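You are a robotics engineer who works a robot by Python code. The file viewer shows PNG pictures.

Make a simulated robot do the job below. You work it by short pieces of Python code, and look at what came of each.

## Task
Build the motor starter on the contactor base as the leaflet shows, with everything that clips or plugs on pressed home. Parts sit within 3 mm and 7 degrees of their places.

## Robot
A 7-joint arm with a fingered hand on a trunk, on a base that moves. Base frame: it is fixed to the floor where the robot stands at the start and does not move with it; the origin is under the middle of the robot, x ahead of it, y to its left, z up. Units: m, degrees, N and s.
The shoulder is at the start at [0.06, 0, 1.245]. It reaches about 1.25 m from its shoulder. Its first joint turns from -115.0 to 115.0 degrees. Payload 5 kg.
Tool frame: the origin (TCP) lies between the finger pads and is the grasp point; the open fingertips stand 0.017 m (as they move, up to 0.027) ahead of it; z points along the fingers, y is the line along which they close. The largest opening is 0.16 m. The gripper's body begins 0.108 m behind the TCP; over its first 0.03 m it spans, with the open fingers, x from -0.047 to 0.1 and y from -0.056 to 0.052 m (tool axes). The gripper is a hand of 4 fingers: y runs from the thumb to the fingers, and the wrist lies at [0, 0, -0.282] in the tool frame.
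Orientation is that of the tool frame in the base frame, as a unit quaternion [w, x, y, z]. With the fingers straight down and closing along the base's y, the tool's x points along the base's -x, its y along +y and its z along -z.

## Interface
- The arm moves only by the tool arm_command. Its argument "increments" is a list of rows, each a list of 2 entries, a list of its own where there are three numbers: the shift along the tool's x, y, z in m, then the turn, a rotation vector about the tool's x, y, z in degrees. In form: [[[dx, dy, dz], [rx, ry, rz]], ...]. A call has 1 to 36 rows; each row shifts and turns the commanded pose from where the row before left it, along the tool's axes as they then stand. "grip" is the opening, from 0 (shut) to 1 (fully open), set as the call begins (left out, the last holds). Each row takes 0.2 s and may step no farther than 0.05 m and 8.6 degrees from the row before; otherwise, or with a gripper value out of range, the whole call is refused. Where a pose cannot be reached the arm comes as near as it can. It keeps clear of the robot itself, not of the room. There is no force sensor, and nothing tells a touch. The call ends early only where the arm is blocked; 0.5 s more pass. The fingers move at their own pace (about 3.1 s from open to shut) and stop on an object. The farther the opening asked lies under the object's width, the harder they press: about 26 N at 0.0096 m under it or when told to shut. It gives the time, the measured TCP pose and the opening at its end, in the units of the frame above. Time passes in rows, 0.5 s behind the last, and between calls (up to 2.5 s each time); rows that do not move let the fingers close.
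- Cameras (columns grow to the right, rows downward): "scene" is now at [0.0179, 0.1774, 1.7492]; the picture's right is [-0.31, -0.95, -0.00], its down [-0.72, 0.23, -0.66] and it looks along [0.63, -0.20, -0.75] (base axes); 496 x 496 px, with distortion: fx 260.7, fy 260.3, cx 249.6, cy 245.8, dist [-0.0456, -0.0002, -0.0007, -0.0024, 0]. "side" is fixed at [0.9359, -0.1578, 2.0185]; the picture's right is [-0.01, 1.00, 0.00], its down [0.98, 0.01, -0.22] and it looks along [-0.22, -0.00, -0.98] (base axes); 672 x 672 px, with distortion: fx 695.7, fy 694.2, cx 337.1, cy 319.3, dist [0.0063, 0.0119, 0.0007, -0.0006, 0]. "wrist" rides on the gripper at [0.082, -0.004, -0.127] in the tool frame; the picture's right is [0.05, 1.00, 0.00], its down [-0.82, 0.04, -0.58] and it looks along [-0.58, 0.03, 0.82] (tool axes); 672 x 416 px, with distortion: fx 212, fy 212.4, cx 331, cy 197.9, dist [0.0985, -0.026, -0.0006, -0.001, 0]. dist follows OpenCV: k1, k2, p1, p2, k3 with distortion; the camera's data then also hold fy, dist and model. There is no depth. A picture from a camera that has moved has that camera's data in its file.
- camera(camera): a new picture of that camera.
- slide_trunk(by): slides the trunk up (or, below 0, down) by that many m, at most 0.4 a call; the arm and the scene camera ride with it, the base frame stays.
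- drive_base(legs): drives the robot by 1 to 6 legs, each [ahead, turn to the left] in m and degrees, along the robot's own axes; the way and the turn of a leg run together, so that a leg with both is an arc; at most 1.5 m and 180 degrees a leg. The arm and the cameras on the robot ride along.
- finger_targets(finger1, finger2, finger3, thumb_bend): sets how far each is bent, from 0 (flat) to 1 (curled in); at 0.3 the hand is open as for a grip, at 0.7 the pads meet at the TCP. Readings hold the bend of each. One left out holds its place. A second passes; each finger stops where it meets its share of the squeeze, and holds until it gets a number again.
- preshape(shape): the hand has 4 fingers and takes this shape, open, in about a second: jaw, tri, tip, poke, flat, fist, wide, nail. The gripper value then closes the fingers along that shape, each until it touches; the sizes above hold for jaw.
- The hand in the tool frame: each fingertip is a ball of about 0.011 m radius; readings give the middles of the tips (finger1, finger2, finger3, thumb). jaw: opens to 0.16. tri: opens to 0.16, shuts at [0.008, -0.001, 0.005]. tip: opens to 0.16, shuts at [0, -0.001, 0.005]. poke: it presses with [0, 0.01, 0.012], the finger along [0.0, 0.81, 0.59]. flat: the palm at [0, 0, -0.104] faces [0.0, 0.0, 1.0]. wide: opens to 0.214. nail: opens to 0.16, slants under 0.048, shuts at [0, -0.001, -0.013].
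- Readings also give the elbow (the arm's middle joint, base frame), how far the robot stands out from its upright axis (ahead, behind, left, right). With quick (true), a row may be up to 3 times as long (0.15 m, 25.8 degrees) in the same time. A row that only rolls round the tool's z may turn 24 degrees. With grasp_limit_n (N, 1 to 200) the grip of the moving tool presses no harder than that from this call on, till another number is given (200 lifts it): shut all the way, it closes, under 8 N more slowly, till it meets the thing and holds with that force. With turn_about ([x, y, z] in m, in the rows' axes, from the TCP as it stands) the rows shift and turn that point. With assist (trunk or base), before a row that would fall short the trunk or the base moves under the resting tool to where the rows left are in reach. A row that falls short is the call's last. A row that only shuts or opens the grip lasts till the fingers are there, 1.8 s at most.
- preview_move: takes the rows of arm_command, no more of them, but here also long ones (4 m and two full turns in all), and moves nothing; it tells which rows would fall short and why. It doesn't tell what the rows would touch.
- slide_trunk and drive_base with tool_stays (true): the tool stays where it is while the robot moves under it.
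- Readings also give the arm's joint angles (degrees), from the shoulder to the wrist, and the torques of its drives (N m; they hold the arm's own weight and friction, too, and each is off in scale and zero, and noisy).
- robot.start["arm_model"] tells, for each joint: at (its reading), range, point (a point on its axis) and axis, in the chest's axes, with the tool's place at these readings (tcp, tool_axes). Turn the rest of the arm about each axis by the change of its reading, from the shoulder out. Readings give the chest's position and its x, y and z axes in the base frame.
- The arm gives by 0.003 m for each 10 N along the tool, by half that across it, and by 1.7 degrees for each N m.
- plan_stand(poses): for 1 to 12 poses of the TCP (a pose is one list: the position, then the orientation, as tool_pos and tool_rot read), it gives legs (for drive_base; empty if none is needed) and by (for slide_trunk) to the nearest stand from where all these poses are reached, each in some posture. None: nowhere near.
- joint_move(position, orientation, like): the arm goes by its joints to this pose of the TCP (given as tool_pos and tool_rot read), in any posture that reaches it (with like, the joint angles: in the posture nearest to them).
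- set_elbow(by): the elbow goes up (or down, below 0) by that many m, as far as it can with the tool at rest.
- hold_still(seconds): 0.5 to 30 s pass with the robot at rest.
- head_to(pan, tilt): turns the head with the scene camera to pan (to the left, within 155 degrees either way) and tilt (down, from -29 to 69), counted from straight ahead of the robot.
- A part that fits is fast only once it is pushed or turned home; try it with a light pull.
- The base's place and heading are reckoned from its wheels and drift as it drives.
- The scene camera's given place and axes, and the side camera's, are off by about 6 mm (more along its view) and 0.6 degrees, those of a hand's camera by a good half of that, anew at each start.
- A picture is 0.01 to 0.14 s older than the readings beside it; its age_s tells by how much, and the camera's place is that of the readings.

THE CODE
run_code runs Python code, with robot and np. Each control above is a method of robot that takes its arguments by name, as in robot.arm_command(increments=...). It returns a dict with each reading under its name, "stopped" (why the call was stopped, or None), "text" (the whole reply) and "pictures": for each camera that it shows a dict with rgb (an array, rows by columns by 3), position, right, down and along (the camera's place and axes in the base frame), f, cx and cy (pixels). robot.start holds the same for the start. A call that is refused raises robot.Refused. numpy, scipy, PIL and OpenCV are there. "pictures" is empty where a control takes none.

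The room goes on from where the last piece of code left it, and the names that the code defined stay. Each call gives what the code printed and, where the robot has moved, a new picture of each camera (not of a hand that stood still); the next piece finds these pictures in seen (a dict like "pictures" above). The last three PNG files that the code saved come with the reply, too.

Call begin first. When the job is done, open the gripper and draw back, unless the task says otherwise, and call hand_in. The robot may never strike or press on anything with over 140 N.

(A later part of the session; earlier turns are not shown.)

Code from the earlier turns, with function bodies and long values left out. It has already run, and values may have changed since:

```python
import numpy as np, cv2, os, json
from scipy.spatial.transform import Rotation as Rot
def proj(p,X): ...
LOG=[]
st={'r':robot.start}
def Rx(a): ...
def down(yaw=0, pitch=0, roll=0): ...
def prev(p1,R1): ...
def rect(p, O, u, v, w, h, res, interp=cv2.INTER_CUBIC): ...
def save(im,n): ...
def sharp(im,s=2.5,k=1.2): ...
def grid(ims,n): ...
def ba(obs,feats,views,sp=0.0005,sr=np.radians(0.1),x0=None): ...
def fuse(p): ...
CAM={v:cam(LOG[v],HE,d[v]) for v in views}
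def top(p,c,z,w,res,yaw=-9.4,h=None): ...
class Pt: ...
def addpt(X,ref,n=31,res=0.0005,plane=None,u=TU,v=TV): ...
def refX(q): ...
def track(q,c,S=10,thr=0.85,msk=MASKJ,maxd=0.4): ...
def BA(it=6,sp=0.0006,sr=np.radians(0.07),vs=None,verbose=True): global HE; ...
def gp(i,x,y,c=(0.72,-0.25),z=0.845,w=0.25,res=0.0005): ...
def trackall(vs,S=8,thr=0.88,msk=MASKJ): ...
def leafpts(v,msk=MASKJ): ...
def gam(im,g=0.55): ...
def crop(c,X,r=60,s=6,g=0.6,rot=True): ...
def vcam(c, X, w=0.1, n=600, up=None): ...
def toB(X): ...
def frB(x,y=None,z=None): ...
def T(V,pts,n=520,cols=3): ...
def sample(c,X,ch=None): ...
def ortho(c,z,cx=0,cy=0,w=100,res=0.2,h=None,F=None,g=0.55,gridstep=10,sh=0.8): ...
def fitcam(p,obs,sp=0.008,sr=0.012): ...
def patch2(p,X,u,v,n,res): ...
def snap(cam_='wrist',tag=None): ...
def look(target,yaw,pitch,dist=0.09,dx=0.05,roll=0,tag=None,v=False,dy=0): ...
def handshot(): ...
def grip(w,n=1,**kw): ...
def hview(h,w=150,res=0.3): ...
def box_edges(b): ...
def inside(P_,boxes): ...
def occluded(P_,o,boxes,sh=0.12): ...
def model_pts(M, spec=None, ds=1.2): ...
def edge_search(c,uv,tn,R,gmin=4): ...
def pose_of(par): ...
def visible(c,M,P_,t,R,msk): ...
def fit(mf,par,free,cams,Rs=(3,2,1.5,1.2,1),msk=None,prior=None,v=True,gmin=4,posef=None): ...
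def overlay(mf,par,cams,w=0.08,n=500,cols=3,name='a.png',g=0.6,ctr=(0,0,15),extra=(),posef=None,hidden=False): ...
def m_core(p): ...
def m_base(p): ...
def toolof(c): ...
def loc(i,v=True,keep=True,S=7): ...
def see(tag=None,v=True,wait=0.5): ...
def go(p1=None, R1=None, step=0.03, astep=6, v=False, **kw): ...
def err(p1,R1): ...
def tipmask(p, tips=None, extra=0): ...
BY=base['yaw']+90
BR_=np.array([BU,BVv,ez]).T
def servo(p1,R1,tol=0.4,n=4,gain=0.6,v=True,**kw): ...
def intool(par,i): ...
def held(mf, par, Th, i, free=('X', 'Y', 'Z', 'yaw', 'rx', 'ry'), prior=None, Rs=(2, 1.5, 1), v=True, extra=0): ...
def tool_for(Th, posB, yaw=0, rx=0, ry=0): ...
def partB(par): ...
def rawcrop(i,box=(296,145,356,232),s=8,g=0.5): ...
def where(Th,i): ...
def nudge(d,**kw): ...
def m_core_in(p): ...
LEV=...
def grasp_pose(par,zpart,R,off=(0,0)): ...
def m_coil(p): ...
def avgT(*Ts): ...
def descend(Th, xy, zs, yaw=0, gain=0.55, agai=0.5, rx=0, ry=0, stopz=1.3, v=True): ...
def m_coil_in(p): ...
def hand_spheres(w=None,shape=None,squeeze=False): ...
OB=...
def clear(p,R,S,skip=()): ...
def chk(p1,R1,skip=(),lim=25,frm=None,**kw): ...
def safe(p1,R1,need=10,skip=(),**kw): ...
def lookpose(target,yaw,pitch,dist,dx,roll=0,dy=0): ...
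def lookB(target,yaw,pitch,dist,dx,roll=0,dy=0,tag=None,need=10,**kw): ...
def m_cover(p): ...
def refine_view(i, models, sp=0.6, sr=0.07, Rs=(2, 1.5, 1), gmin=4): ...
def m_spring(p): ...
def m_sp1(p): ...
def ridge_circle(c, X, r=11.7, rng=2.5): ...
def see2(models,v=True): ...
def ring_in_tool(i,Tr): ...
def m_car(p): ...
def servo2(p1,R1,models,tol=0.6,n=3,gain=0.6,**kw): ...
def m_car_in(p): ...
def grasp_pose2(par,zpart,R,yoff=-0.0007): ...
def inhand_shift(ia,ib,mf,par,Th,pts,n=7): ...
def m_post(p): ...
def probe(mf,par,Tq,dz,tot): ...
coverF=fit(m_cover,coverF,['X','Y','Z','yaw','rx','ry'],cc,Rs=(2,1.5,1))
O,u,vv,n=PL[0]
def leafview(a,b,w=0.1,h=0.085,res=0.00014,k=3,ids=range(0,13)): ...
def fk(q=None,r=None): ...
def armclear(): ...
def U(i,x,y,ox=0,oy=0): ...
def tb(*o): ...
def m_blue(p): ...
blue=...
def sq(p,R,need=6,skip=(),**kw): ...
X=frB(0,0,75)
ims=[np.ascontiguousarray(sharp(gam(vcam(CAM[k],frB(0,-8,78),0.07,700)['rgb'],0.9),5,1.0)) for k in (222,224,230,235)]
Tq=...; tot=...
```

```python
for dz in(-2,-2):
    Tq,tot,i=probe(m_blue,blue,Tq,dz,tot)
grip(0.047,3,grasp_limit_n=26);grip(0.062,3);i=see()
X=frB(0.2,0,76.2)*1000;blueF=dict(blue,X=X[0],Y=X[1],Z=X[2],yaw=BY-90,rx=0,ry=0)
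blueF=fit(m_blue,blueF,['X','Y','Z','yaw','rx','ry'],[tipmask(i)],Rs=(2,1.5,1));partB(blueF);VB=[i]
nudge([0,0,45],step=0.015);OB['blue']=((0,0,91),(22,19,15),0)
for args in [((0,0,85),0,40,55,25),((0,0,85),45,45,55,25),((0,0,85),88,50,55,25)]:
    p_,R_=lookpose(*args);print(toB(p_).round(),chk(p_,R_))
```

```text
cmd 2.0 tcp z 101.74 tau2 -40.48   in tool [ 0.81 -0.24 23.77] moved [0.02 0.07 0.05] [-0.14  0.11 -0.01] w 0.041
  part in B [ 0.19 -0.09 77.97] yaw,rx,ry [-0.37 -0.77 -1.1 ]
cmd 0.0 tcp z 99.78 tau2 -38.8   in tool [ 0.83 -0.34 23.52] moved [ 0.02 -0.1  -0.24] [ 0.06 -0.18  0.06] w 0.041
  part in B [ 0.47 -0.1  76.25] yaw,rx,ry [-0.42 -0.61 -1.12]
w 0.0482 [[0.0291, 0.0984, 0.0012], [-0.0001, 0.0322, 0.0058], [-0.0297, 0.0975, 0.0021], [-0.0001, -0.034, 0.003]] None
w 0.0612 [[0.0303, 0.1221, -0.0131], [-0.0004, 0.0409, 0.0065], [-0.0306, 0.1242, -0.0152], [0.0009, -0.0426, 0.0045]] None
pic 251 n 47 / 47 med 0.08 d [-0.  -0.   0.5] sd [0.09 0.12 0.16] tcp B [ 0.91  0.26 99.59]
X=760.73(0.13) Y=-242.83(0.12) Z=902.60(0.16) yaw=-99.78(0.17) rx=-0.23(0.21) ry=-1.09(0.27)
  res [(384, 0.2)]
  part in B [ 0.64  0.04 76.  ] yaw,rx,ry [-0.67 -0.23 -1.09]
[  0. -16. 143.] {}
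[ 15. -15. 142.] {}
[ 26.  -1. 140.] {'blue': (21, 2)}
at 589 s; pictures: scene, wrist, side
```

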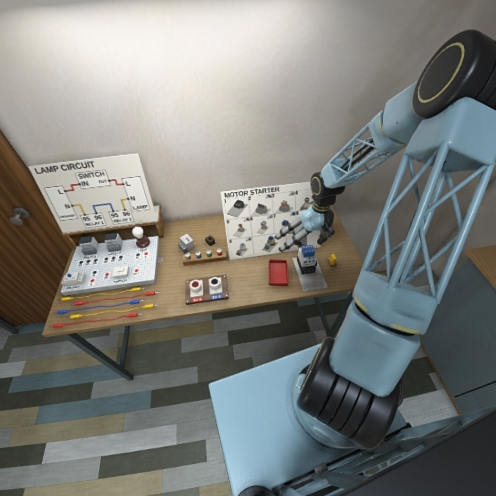

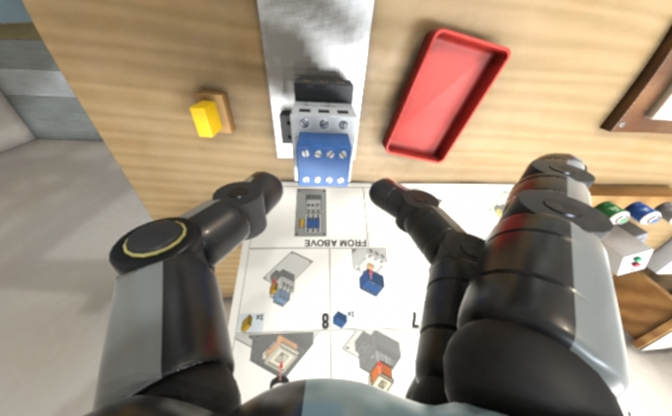

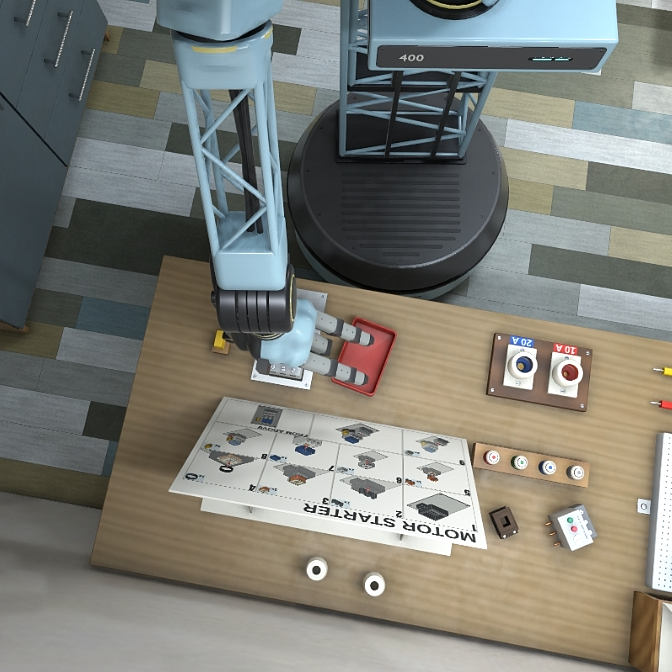

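```python
grip(0.10,5)
for args in [((10,-15,77),30,55,0,62),((15,-10,77),55,62,-10,65),((20,0,77),88,62,-15,65)]:
    p_,R_=lookpose(*args);print(toB(p_).round(),chk(p_,R_,frm=(p_,R_)),chk(p_,R_));prev(p_,R_)
```

```text
w 0.0969 [[0.0303, 0.1221, -0.0131], [0.0006, 0.0597, 0.0057], [-0.0301, 0.1235, -0.0153], [0.0002, -0.0622, 0.0043]] None
[ -8.  16. 128.] {} {}
every row is in reach
fingertips at the last pose, as now bent (base frame): [[0.708, -0.133, 0.939], [0.761, -0.18, 0.952], [0.739, -0.12, 0.989], [0.803, -0.295, 0.953]]
[-17.  13. 130.] {} {'blue': (21, 2)}
every row is in reach
fingertips at the last pose, as now bent (base frame): [[0.67, -0.161, 0.938], [0.737, -0.182, 0.955], [0.688, -0.141, 0.992], [0.823, -0.268, 0.956]]
[-24.   2. 127.] {} {'base': (23, 2), 'blue': (14, 2)}
every row is in reach
fingertips at the last pose, as now bent (base frame): [[0.641, -0.221, 0.936], [0.708, -0.203, 0.953], [0.645, -0.195, 0.99], [0.828, -0.228, 0.953]]
at 591 s; pictures: scene, wrist, side
```

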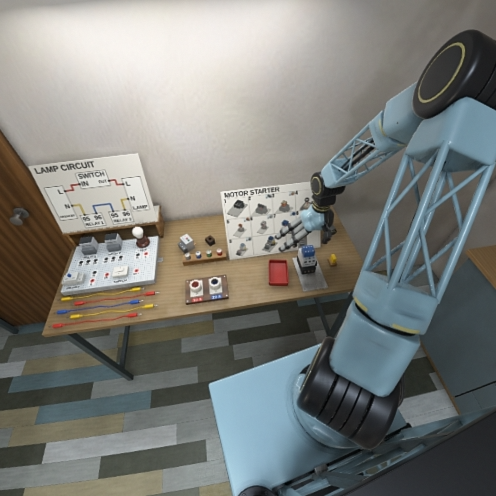

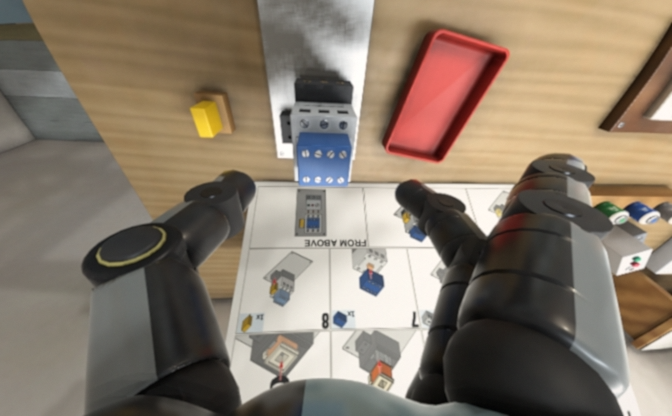

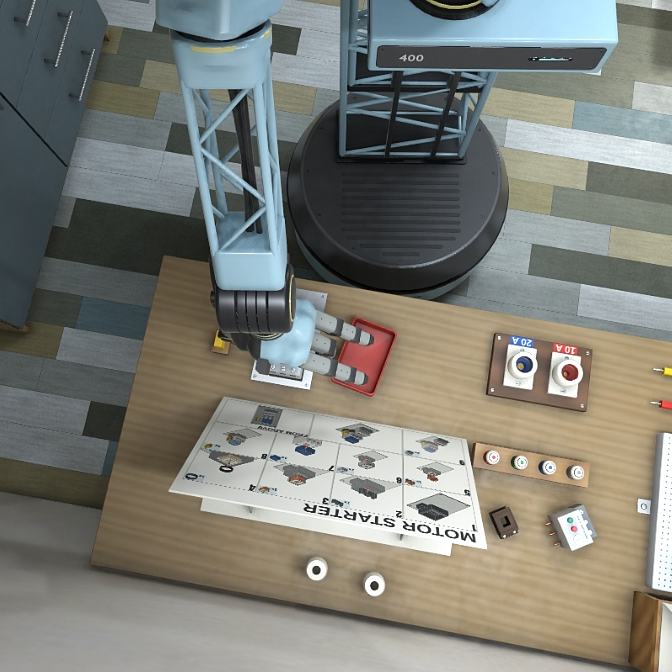

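```python
for args in [((10,-15,77),30,55,0,62),((15,-10,77),55,62,-10,65),((20,0,77),88,62,-15,65)]:
    p_,R_=lookpose(*args)
    if args[1]==30: safe(p_+[0,0,0.03],R_,need=12)
    safe(p_,R_,need=10,astep=4);i=see();VB.append(i);print(st['r']['joint angles'])
for i in VB: tipmask(i)
ims=[np.ascontiguousarray(sharp(gam(vcam(CAM[k],frB(5,-5,78),0.085,750)['rgb'],0.8),4,0.8)) for k in VB[1:]]
save(grid(ims,2),'a.png')
```

```text
pic 252 n 86 / 90 med 0.12 d [-0.3  0.3  0.2] sd [0.09 0.07 0.08] tcp B [ -9.28  16.88 128.44]
[84.2, 57.6, 45.0, 131.2, -58.8, -20.1, -111.8]
pic 253 n 70 / 72 med 0.09 d [ 0.3 -0.2  0.8] sd [0.06 0.05 0.07] tcp B [-16.98  12.14 128.38]
[79.7, 59.7, 37.9, 117.5, -126.2, -36.0, -61.5]
pic 254 n 52 / 55 med 0.08 d [-0.  -0.4  0.9] sd [0.06 0.05 0.07] tcp B [-23.65   0.71 127.8 ]
[62.0, 59.4, 24.2, 99.1, -147.7, -66.0, -55.3]
at 600 s; pictures: scene, wrist, side, a.png
```

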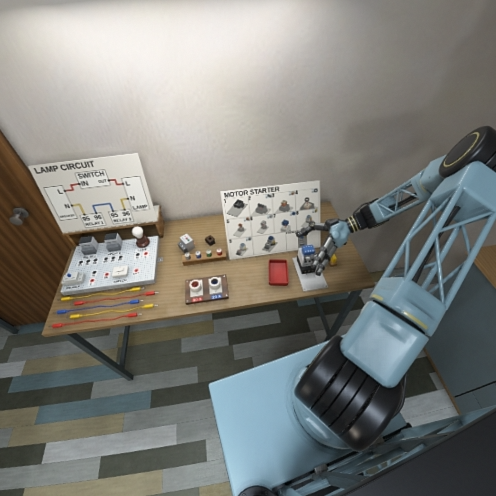

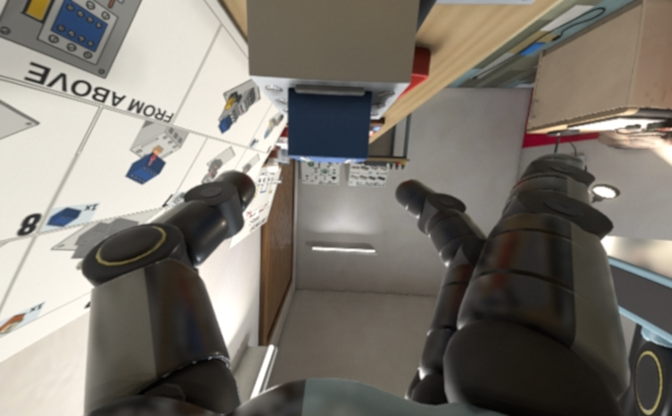

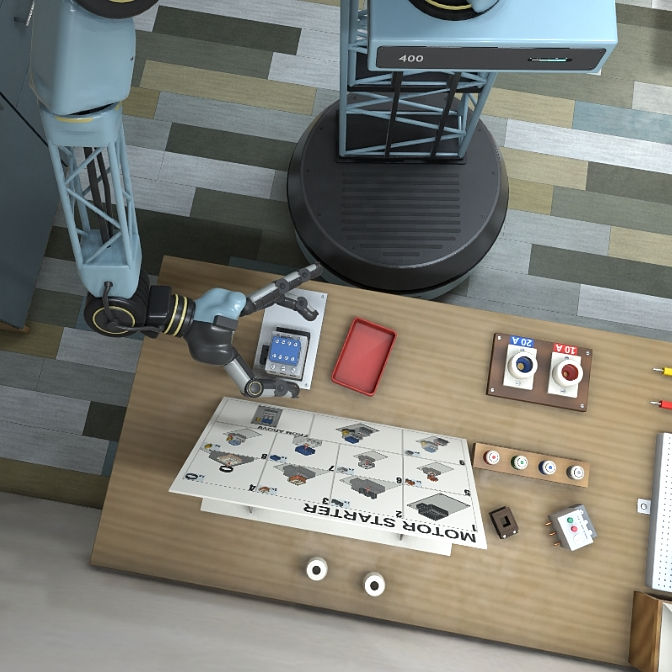

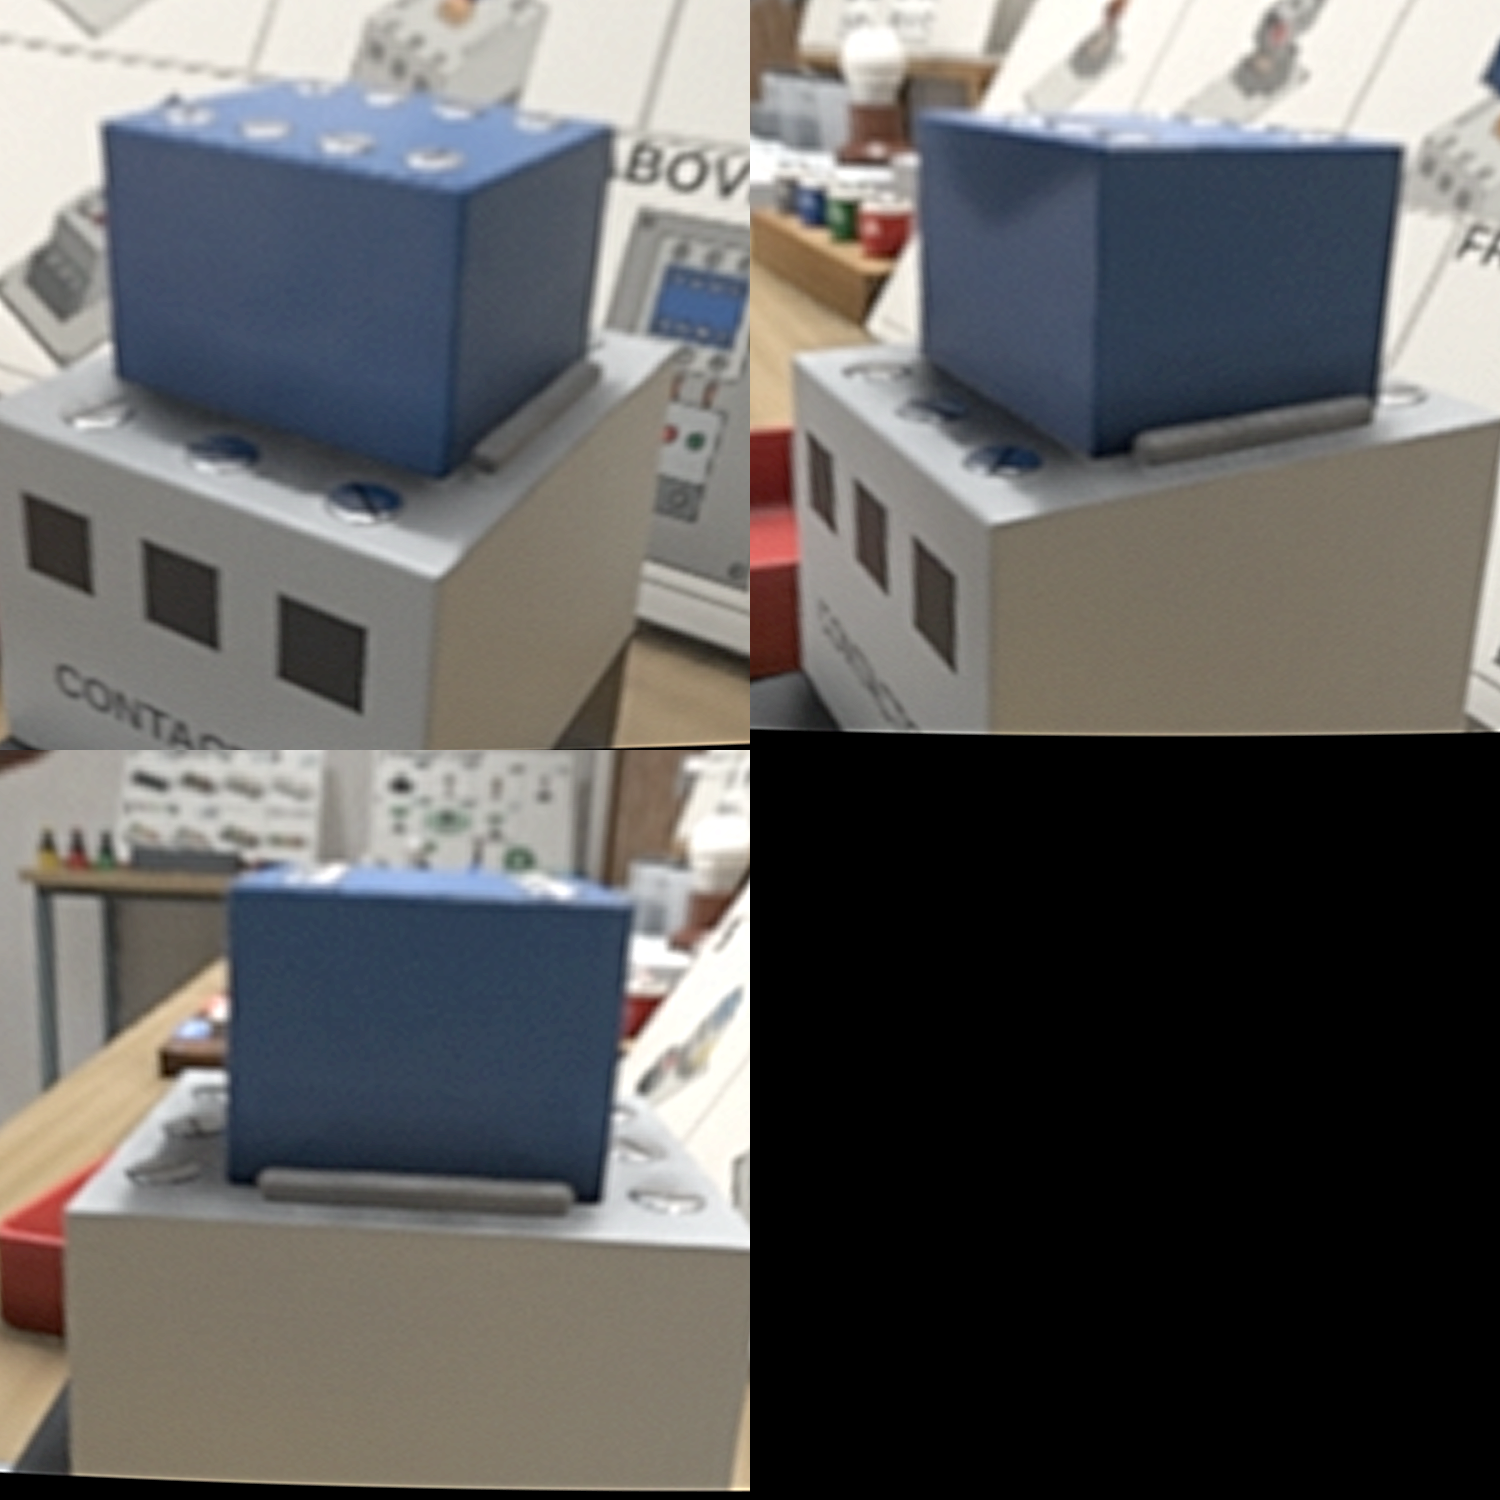

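```python
def m_cov2(p):
    M=m_cover(p);h=p['h']
    M['segs']=[s for s in M['segs'] if s[0][2]!=h]
    M['boxes']=M['boxes']+[(p['r0'],p['r1'],-p['ry_'],p['ry_'],h-1,h+p['rh']),(-p['r1'],-p['r0'],-p['ry_'],p['ry_'],h-1,h+p['rh'])]
    return M
cov2=dict(coverF,r0=22.6,r1=24.8,ry_=15,rh=2.3)
cov2=fit(m_cov2,cov2,['r0','r1','ry_','rh','h','a','b'],[tipmask(k) for k in (194,195,196,197)],Rs=(1.5,1,1))
def m_blue2(p):
    M=m_blue(p);return M
b2=fit(m_blue,blueF,['X','Y','Z','yaw','rx','ry','a','b','h'],[CAM[k] for k in VB],Rs=(2,1.5,1,1));partB(b2)
b3=fit(m_blue,blueF,['X','Y','Z','yaw','rx','ry'],[CAM[k] for k in VB],Rs=(2,1.5,1,1));partB(b3)
print('cover top',toB(pose_of(cov2)[0])[2]+cov2['h'])
overlay(m_blue,b2,[CAM[k] for k in VB],w=0.075,n=750,cols=2,extra=[(m_cov2,cov2,(0,255,0))],ctr=(0,0,5),g=0.8);
```

```text
r0=22.60(5.00) r1=24.80(5.00) ry_=15.04(0.17) rh=1.06(0.24) h=44.38(0.03) a=28.88(0.03) b=32.86(0.03)
  res [(315, 0.32), (325, 0.2), (468, 0.17), (352, 0.25)]
X=760.61(0.04) Y=-242.14(0.04) Z=902.81(0.05) yaw=-99.73(0.08) rx=0.51(0.07) ry=0.19(0.06) a=21.40(0.04) b=18.73(0.03) h=28.96(0.05)
  res [(387, 0.29), (397, 0.35), (359, 0.36), (256, 0.34)]
  part in B [-0.03 -0.18 76.21] yaw,rx,ry [-0.62  0.51  0.19]
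X=760.62(0.04) Y=-242.15(0.04) Z=903.09(0.02) yaw=-99.73(0.10) rx=0.37(0.07) ry=0.24(0.06)
  res [(390, 0.3), (398, 0.5), (330, 0.45), (255, 0.4)]
  part in B [-0.02 -0.18 76.49] yaw,rx,ry [-0.62  0.37  0.24]
cover top 75.24756984525808
at 600 s; pictures: a.png
```

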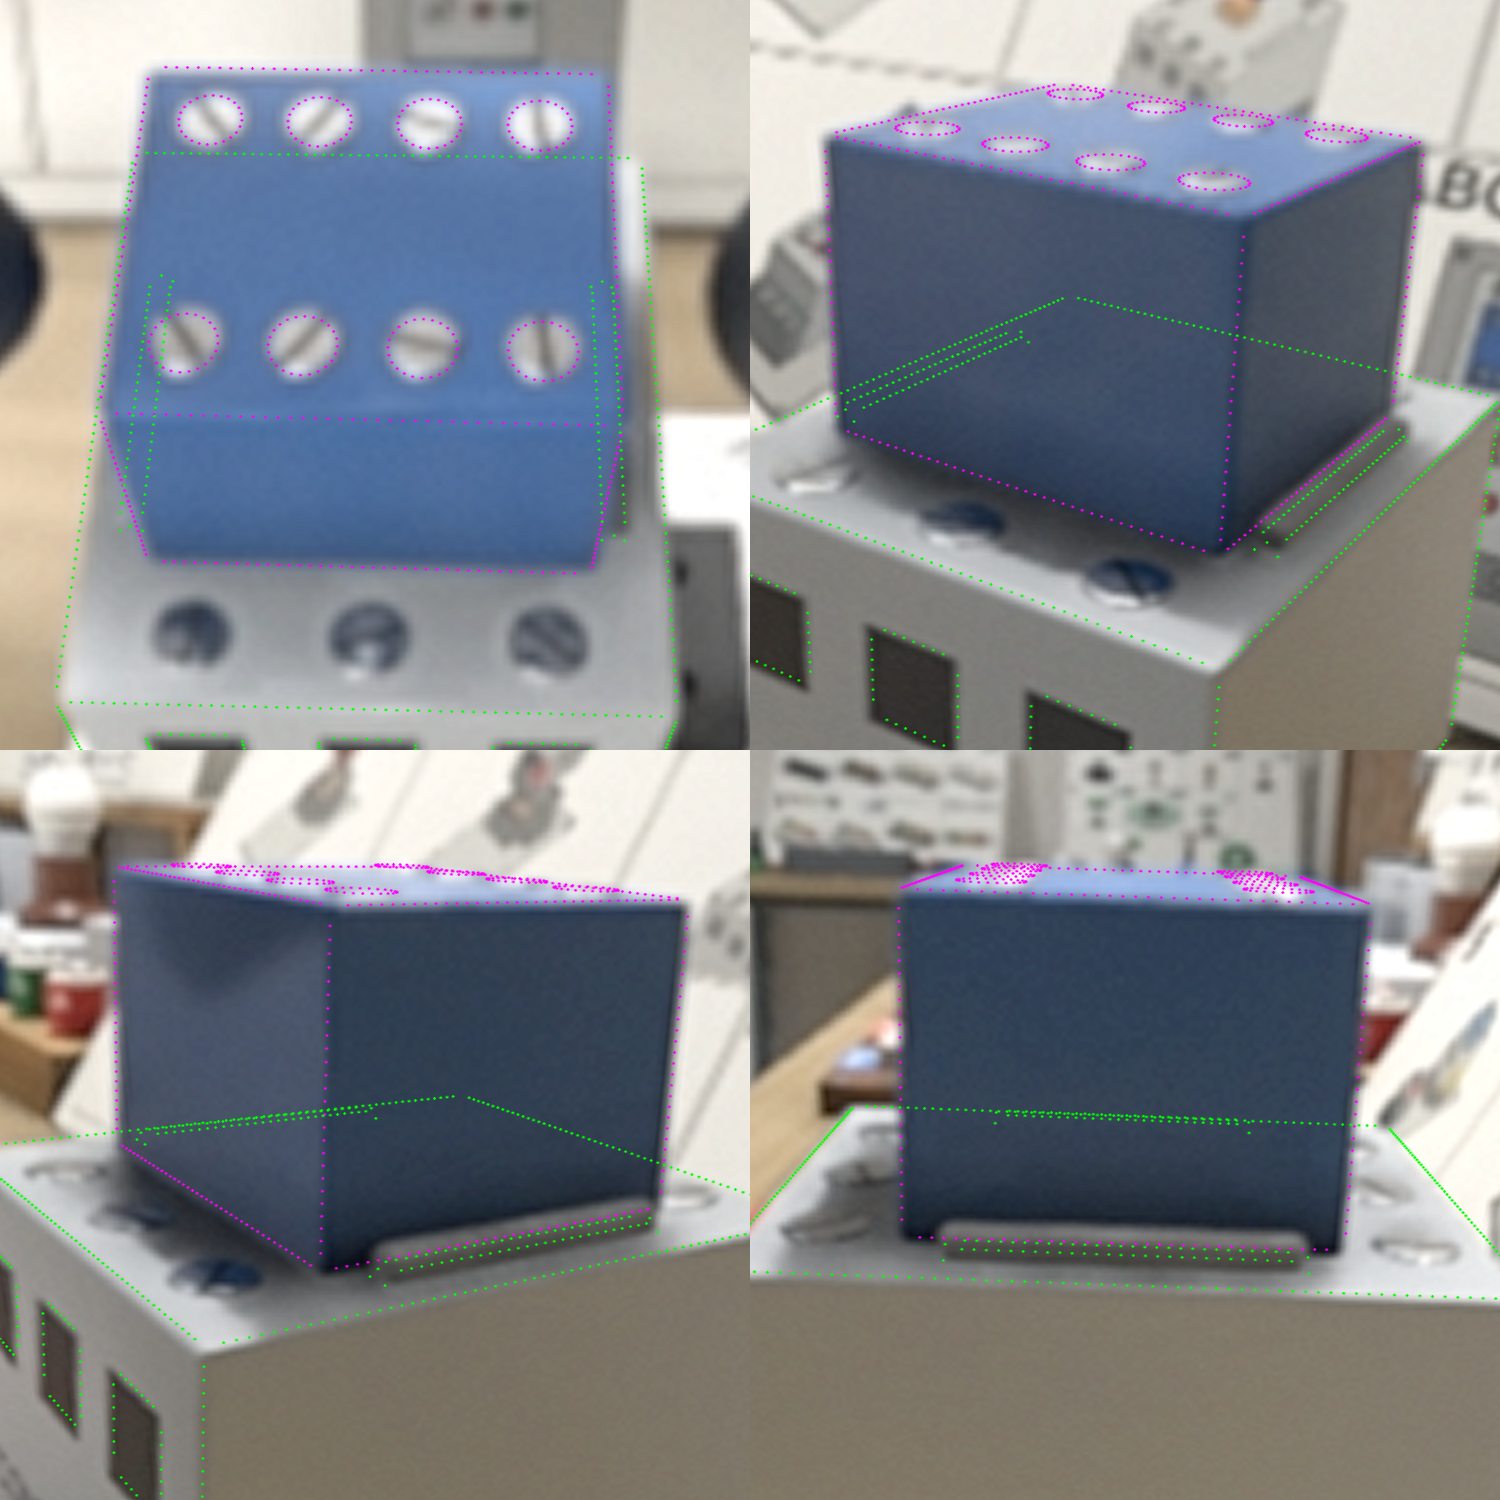

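```python
ims=[]
for k,tg in ((254,(24,-12,77)),(254,(24,15,77)),(253,(22,-17,77)),(252,(22,-19,77))):
    q=vcam(CAM[k],frB(*tg),0.03,700,up=np.array([0,0,1.]));im=np.ascontiguousarray(sharp(gam(q['rgb'],0.9),8,0.8))
    for z in(75.25,76.25,77.25,78.25,79.25):
        for y in(-15,15):
            a=proj(q,frB(24.8,y,z));cv2.circle(im,(int(a[0]),int(a[1])),2,(0,255,0) if z==75.25 else (255,0,0),-1)
    ims.append(im)
save(grid(ims,2),'a.png')
for args in [((29,-25,31),60,50,-10,65),((29,-25,31),75,55,-10,68),((15,-33,31),35,45,-5,60)]:
    p_,R_=lookpose(*args);print(toB(p_).round(),chk(p_,R_,frm=(p_,R_)),chk(p_,R_))
```

```text
[-14.  -0.  74.] {'base': (8, 1), 'blue': (23, 2)} {'base': (4, 1), 'blue': (23, 2)}
[-17. -13.  81.] {'base': (1, 2), 'blue': (15, 2)} {'base': (1, 2), 'blue': (15, 2)}
[-11.   5.  70.] {'base': (-8, 2), 'blue': (16, 2)} {'base': (-8, 2), 'blue': (16, 2)}
at 600 s; pictures: a.png
```

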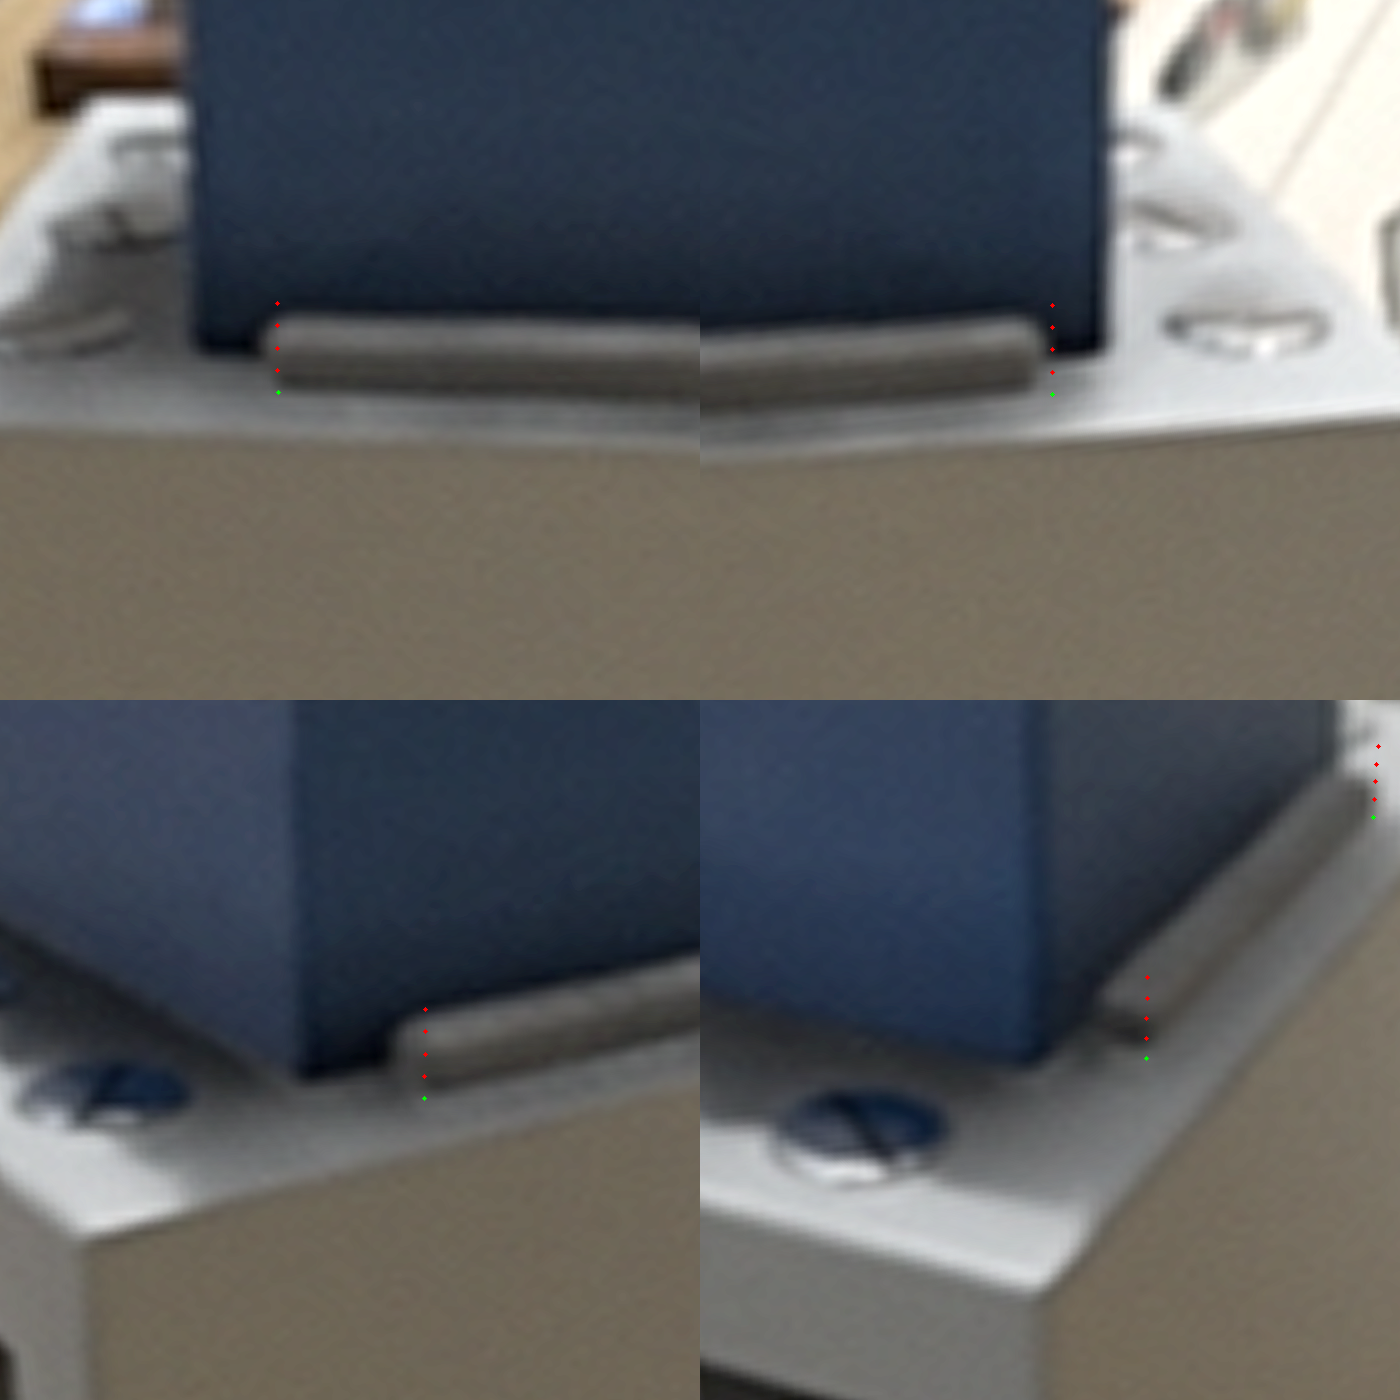

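```python
ims=[]
for k in (252,253,254):
    for a,b,w,h in((0.047,-0.045,0.06,0.06),(0.125,-0.125,0.06,0.06),(-0.025,-0.12,0.06,0.06)):
        X=O+u*a+vv*b;ims.append(sharp(gam(rect(CAM[k],X-u*w/2-vv*h/2,u,vv,w,h,0.00012),0.9),6,0.8))
save(grid(ims,3),'a.png')
```

```text
at 600 s; pictures: a.png
```

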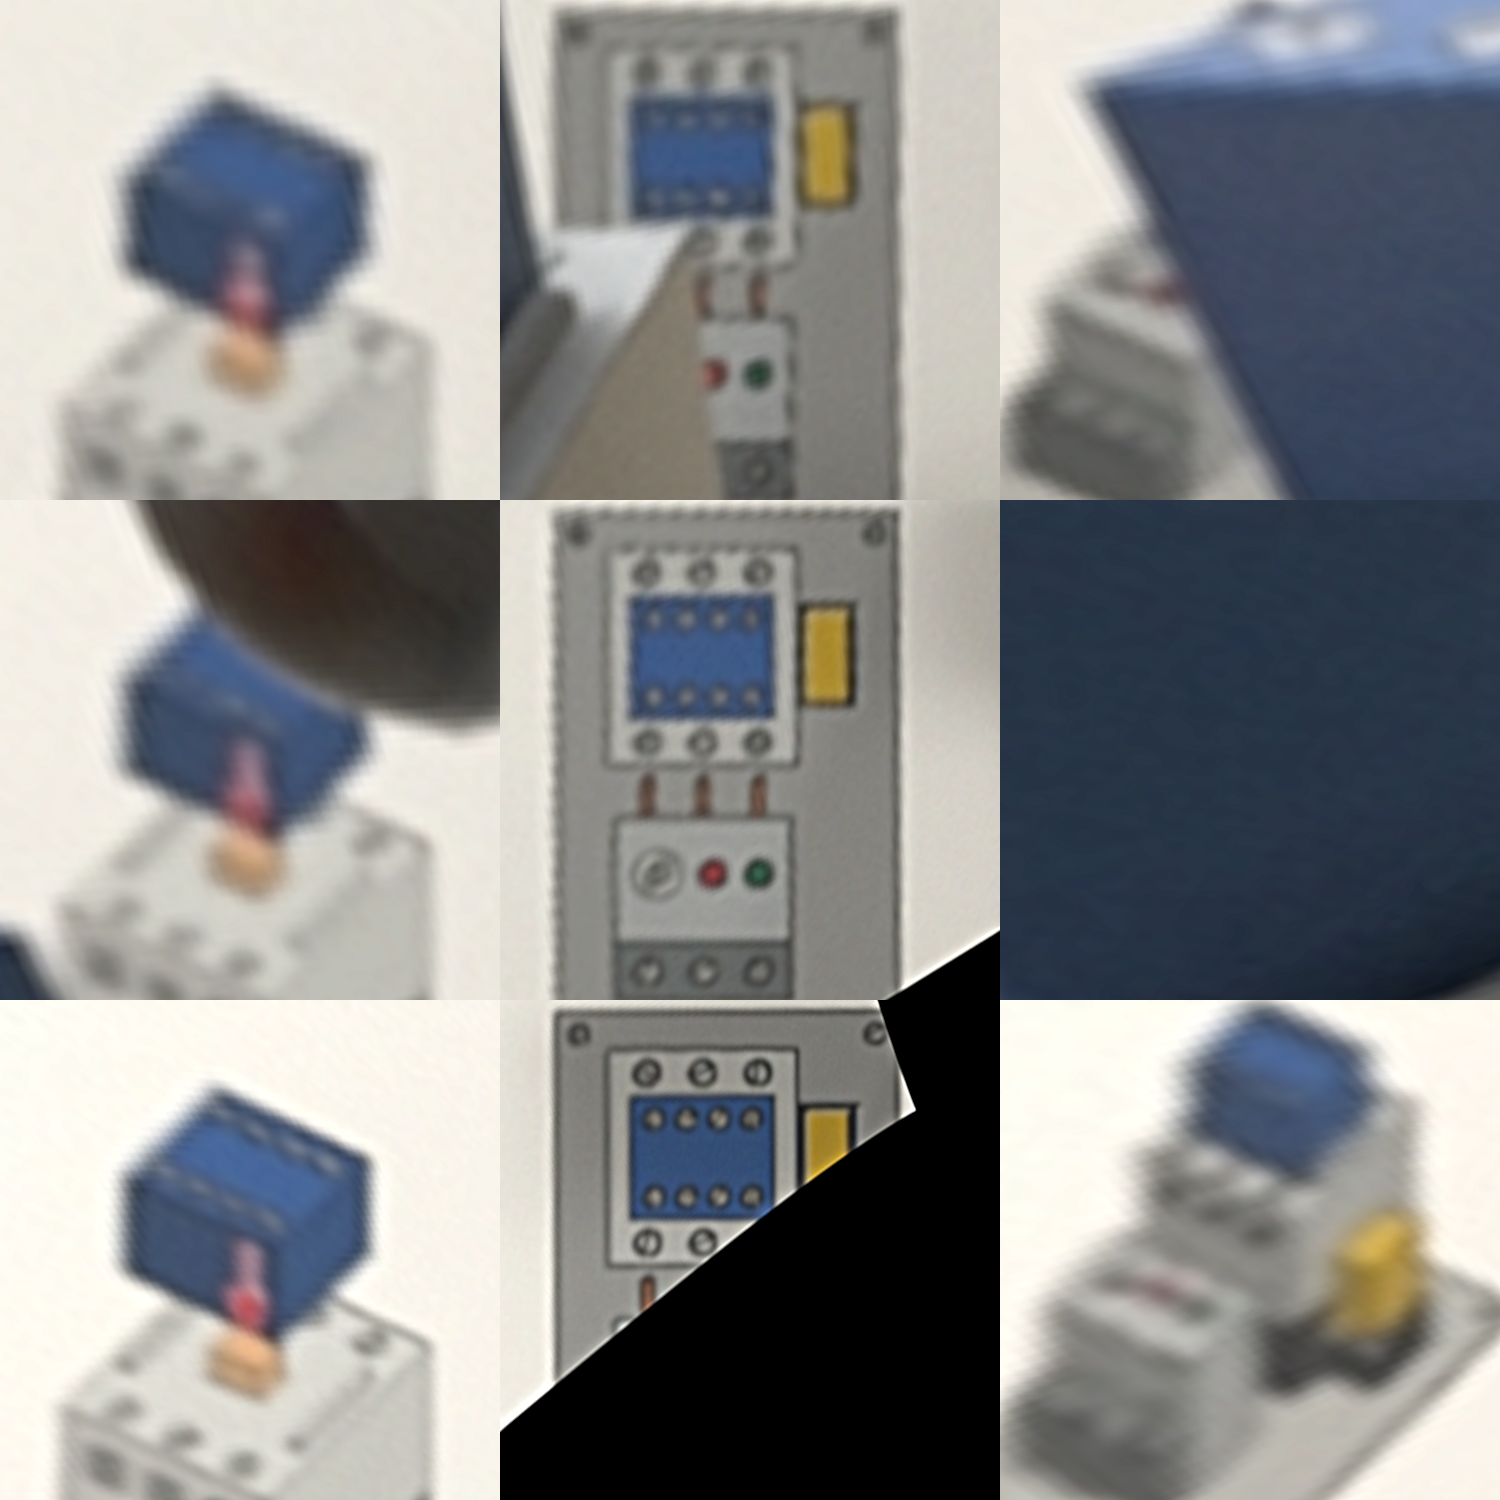

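```python
print([k for k in LOG[190].keys()])
for k in range(172,195):
    tp,tR=toolof(CAM[k]);zt=toB(tp)
    best=None
    q=dict(coverF);q['Z']=coverF['Z']+max(0,zt[2]-toB(toolof(CAM[190])[0])[2])
    try:
        q=fit(m_cover,q,['X','Y','Z','yaw','rx','ry'],[tipmask(k)],Rs=(2,1.5,1),v=False);t,R=pose_of(q);a=Rot.from_matrix(BR_.T@R).as_euler('ZXY',degrees=True)
        print(k,'tcp',zt.round(2),'cover',toB(t).round(2),a.round(2),{kk:LOG[k][kk] for kk in LOG[k] if kk in('t','w','tau','cmd')})
    except Exception as e: print(k,e)
```

```text
['position', 'right', 'down', 'along', 'f', 'cx', 'cy', 'fy', 'dist', 'model', 'age_s', 'rgb', 'tool', 'tag', 'cam', 'tips', 'i', 'raw', 'fused', 'g']
172 tcp [ 0.06 -0.69 71.08] cover [ 0.36 -0.77 45.57] [-0.08 -0.29 -0.29] {}
173 tcp [ 0.04 -0.43 68.96] cover [ 0.36 -0.59 43.48] [ 0.08 -0.48 -0.27] {}
174 tcp [ 0.16  0.3  68.48] cover [ 0.46  0.24 42.97] [-0.06 -0.26 -0.3 ] {}
175 tcp [ 0.6   0.32 66.28] cover [ 0.98  0.25 40.8 ] [-0.1  -0.22 -0.33] {}
176 tcp [ 0.52  0.07 65.13] cover [ 0.93 -0.05 39.75] [-0.04 -0.3  -0.3 ] {}
177 tcp [ 0.56  0.24 63.69] cover [ 1.11  0.05 38.49] [-0.1  -0.28 -0.32] {}
178 tcp [ 0.57  0.41 61.33] cover [ 1.1   0.45 36.06] [-0.45  0.28 -0.34] {}
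179 tcp [ 0.38 -0.46 60.92] cover [ 0.91 -0.48 35.67] [-0.42  0.21 -0.32] {}
180 tcp [ 0.44 -0.28 59.55] cover [ 0.82 -0.34 34.17] [-0.27  0.05 -0.27] {}
181 tcp [ 0.38 -0.48 57.43] cover [ 0.48 -0.61 31.88] [-0.09 -0.24 -0.08] {}
182 tcp [ 0.41 -0.49 57.13] cover [ 0.52 -0.58 31.62] [-0.1  -0.18 -0.03] {}
183 tcp [ 0.3  -0.56 56.95] cover [ 0.63 -0.48 31.76] [-0.13 -0.35 -0.34] {}
184 tcp [ 0.11 -0.96 56.33] cover [ 0.21 -0.94 31.18] [ 0.05 -0.48 -0.09] {}
185 tcp [ 0.13 -1.02 56.18] cover [ 0.24 -0.94 31.24] [ 0.03 -0.46 -0.05] {}
186 tcp [ 0.14 -1.04 56.06] cover [ 0.23 -0.87 31.14] [-0.03 -0.36 -0.1 ] {}
187 tcp [ 0.14 -1.03 55.95] cover [ 0.21 -0.9  31.13] [ 0.03 -0.45 -0.09] {}
188 tcp [ 0.14 -1.04 55.83] cover [ 0.24 -0.92 31.16] [ 0.01 -0.46 -0.12] {}
189 tcp [ 0.07 -0.87 56.05] cover [ 0.22 -0.89 31.16] [-0.02 -0.41 -0.09] {}
190 tcp [ 0.02 -0.97 56.25] cover [ 0.22 -0.93 31.18] [ 0.05 -0.45 -0.11] {}
191 tcp [ 0.01 -0.99 56.36] cover [ 0.22 -0.93 31.21] [ 0.   -0.4  -0.08] {}
192 tcp [-0.   -0.98 56.46] cover [ 0.16 -0.89 31.1 ] [ 0.01 -0.44 -0.08] {}
193 tcp [ 0.07 -0.87 56.56] cover [ 0.22 -0.93 31.16] [ 0.06 -0.44 -0.11] {}
194 tcp [ 0.32  0.22 57.4 ] cover [-0.33 -0.13 30.41] [-0.46  0.44 -0.19] {}
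at 600 s; pictures: none, as the robot has not moved
```

```python
ims=[]
for k,(a,b,w,h) in ((254,(0.1193,-0.1138,0.03,0.03)),(253,(0.1193,-0.1138,0.03,0.03))):
    X=O+u*a+vv*b;im=rect(CAM[k],X-u*w/2-vv*h/2,u,vv,w,h,0.00004,cv2.INTER_LANCZOS4);ims.append(sharp(gam(im,0.8),8,1.5))
    print(k,toB(X).round(),np.linalg.norm(proj(CAM[k],X+u*0.001)-proj(CAM[k],X)),np.linalg.norm(proj(CAM[k],X+vv*0.001)-proj(CAM[k],X)))
ims.append(ortho(CAM[251],105.5,0,0,107,107/750,gridstep=0,g=1))
ims.append(ortho(CAM[194],76,0,0,107,107/750,gridstep=0,g=1.3))
save(grid(ims,2),'a.png');print(toB(O+u*0.047+vv*(-0.038)))
```

```text
254 [ 11. 112.  54.] 2.8843959238040466 2.2585628305580716
253 [ 11. 112.  54.] 1.553804338012456 1.3730704469055928
[-60.5626 149.7371 119.4597]
at 600 s; pictures: a.png
```

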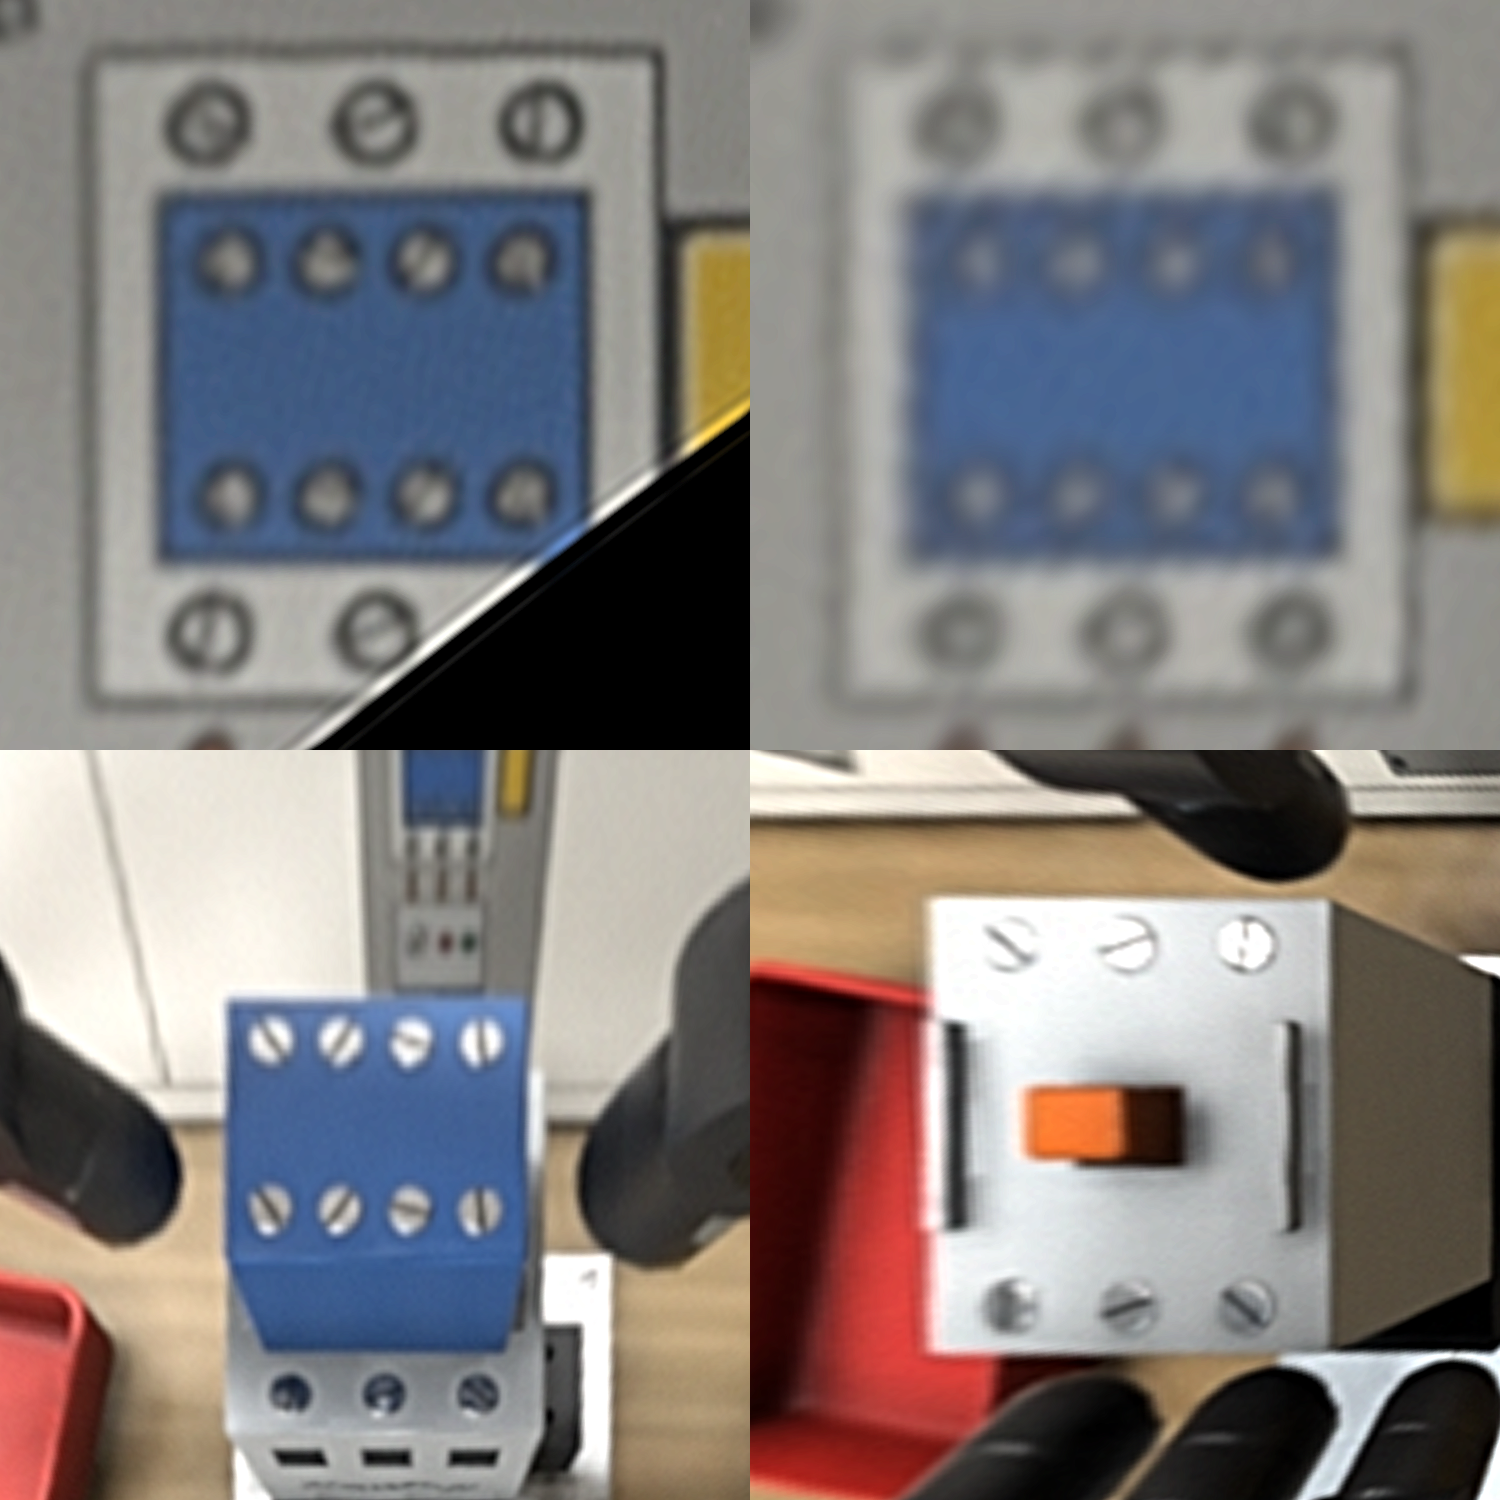

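```python
safe(st['est'][0]+[0,0,0.05],st['est'][1])
safe(frB(0,-30,190),down(BY+40,45),astep=4);print(st['r']['joint angles'])
safe(frB(0,-30,190),down(BY+0,10),astep=4);print(st['r']['joint angles'])
grip(0.062,4)
safe(frB(0,-30,180),down(BY-90,0));print(st['r']['joint angles'])
R180=down(BY-180,1)@Rx(1.9*LEV)
safe(frB(0,-20,170),down(BY-170,0));safe(frB(0,0,135),R180);print(st['r']['joint angles'])
blueF=dict(b2);i=see2([(m_blue,blueF),(m_cover,coverF)])
overlay(m_blue,blueF,[CAM[i]],w=0.11,n=900,extra=[(m_cover,coverF,(0,255,0))],ctr=(0,0,0));
```

```text
[75.1, 36.9, 33.2, 131.4, -105.7, -25.9, -60.5]
[9.3, 26.3, -21.0, 126.8, -145.5, -22.3, 40.4]
w 0.0623 [[0.0299, 0.1248, -0.0153], [-0.0002, 0.0411, 0.0065], [-0.0304, 0.1248, -0.0152], [0.0, -0.0441, 0.0039]] None
[-14.2, 40.0, -50.0, 119.9, -133.2, -42.4, 122.9]
OFF None [0.3 0.9 1.4] 8.513361164485325 t: 617.7
tool_pos: [0.7413, -0.2381, 0.998]
tool_rot: [0.0, 0.997, 0.082, -0.002]
gripper_width: 0.0623
shape: tip
bend: [0.01, 0.55, 0.02, 0.54]
fingertips: [[0.0299, 0.1248, -0.0153], [-0.0002, 0.0411, 0.0065], [-0.0304, 0.1248, -0.0152], [0.0, -0.0441, 0.0039]]
joint angles: [-30.3, 90.0, -97.3, 118.5, -93.8, -96.5, 172.2]
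joint torques: [-1.01, -38.69, -20.58, -0.92, 0.27, 0.22, -0.44]
elbow: 
Traceback (most recent call last):
  File "code126", line 7, in <module>
    safe(frB(0,-20,170),down(BY-170,0));safe(frB(0,0,135),R180);print(st['r']['joint angles'])
    ~~~~^^^^^^^^^^^^^^^^^^^^^^^^^^^^^^^
  File "code54", line 47, in safe
    return go(p1,R1,**kw)
  File "code25", line 38, in go
    st['est']=None;print('OFF',r['stopped'],((p-st['aim'][0])*1000).round(1),a,r['text'][:400]);raise RuntimeError('move fell short')
                                                                                                ^^^^^^^^^^^^^^^^^^^^^^^^^^^^^^^^^^^^^
RuntimeError: move fell short
at 618 s; pictures: scene, wrist, side
```

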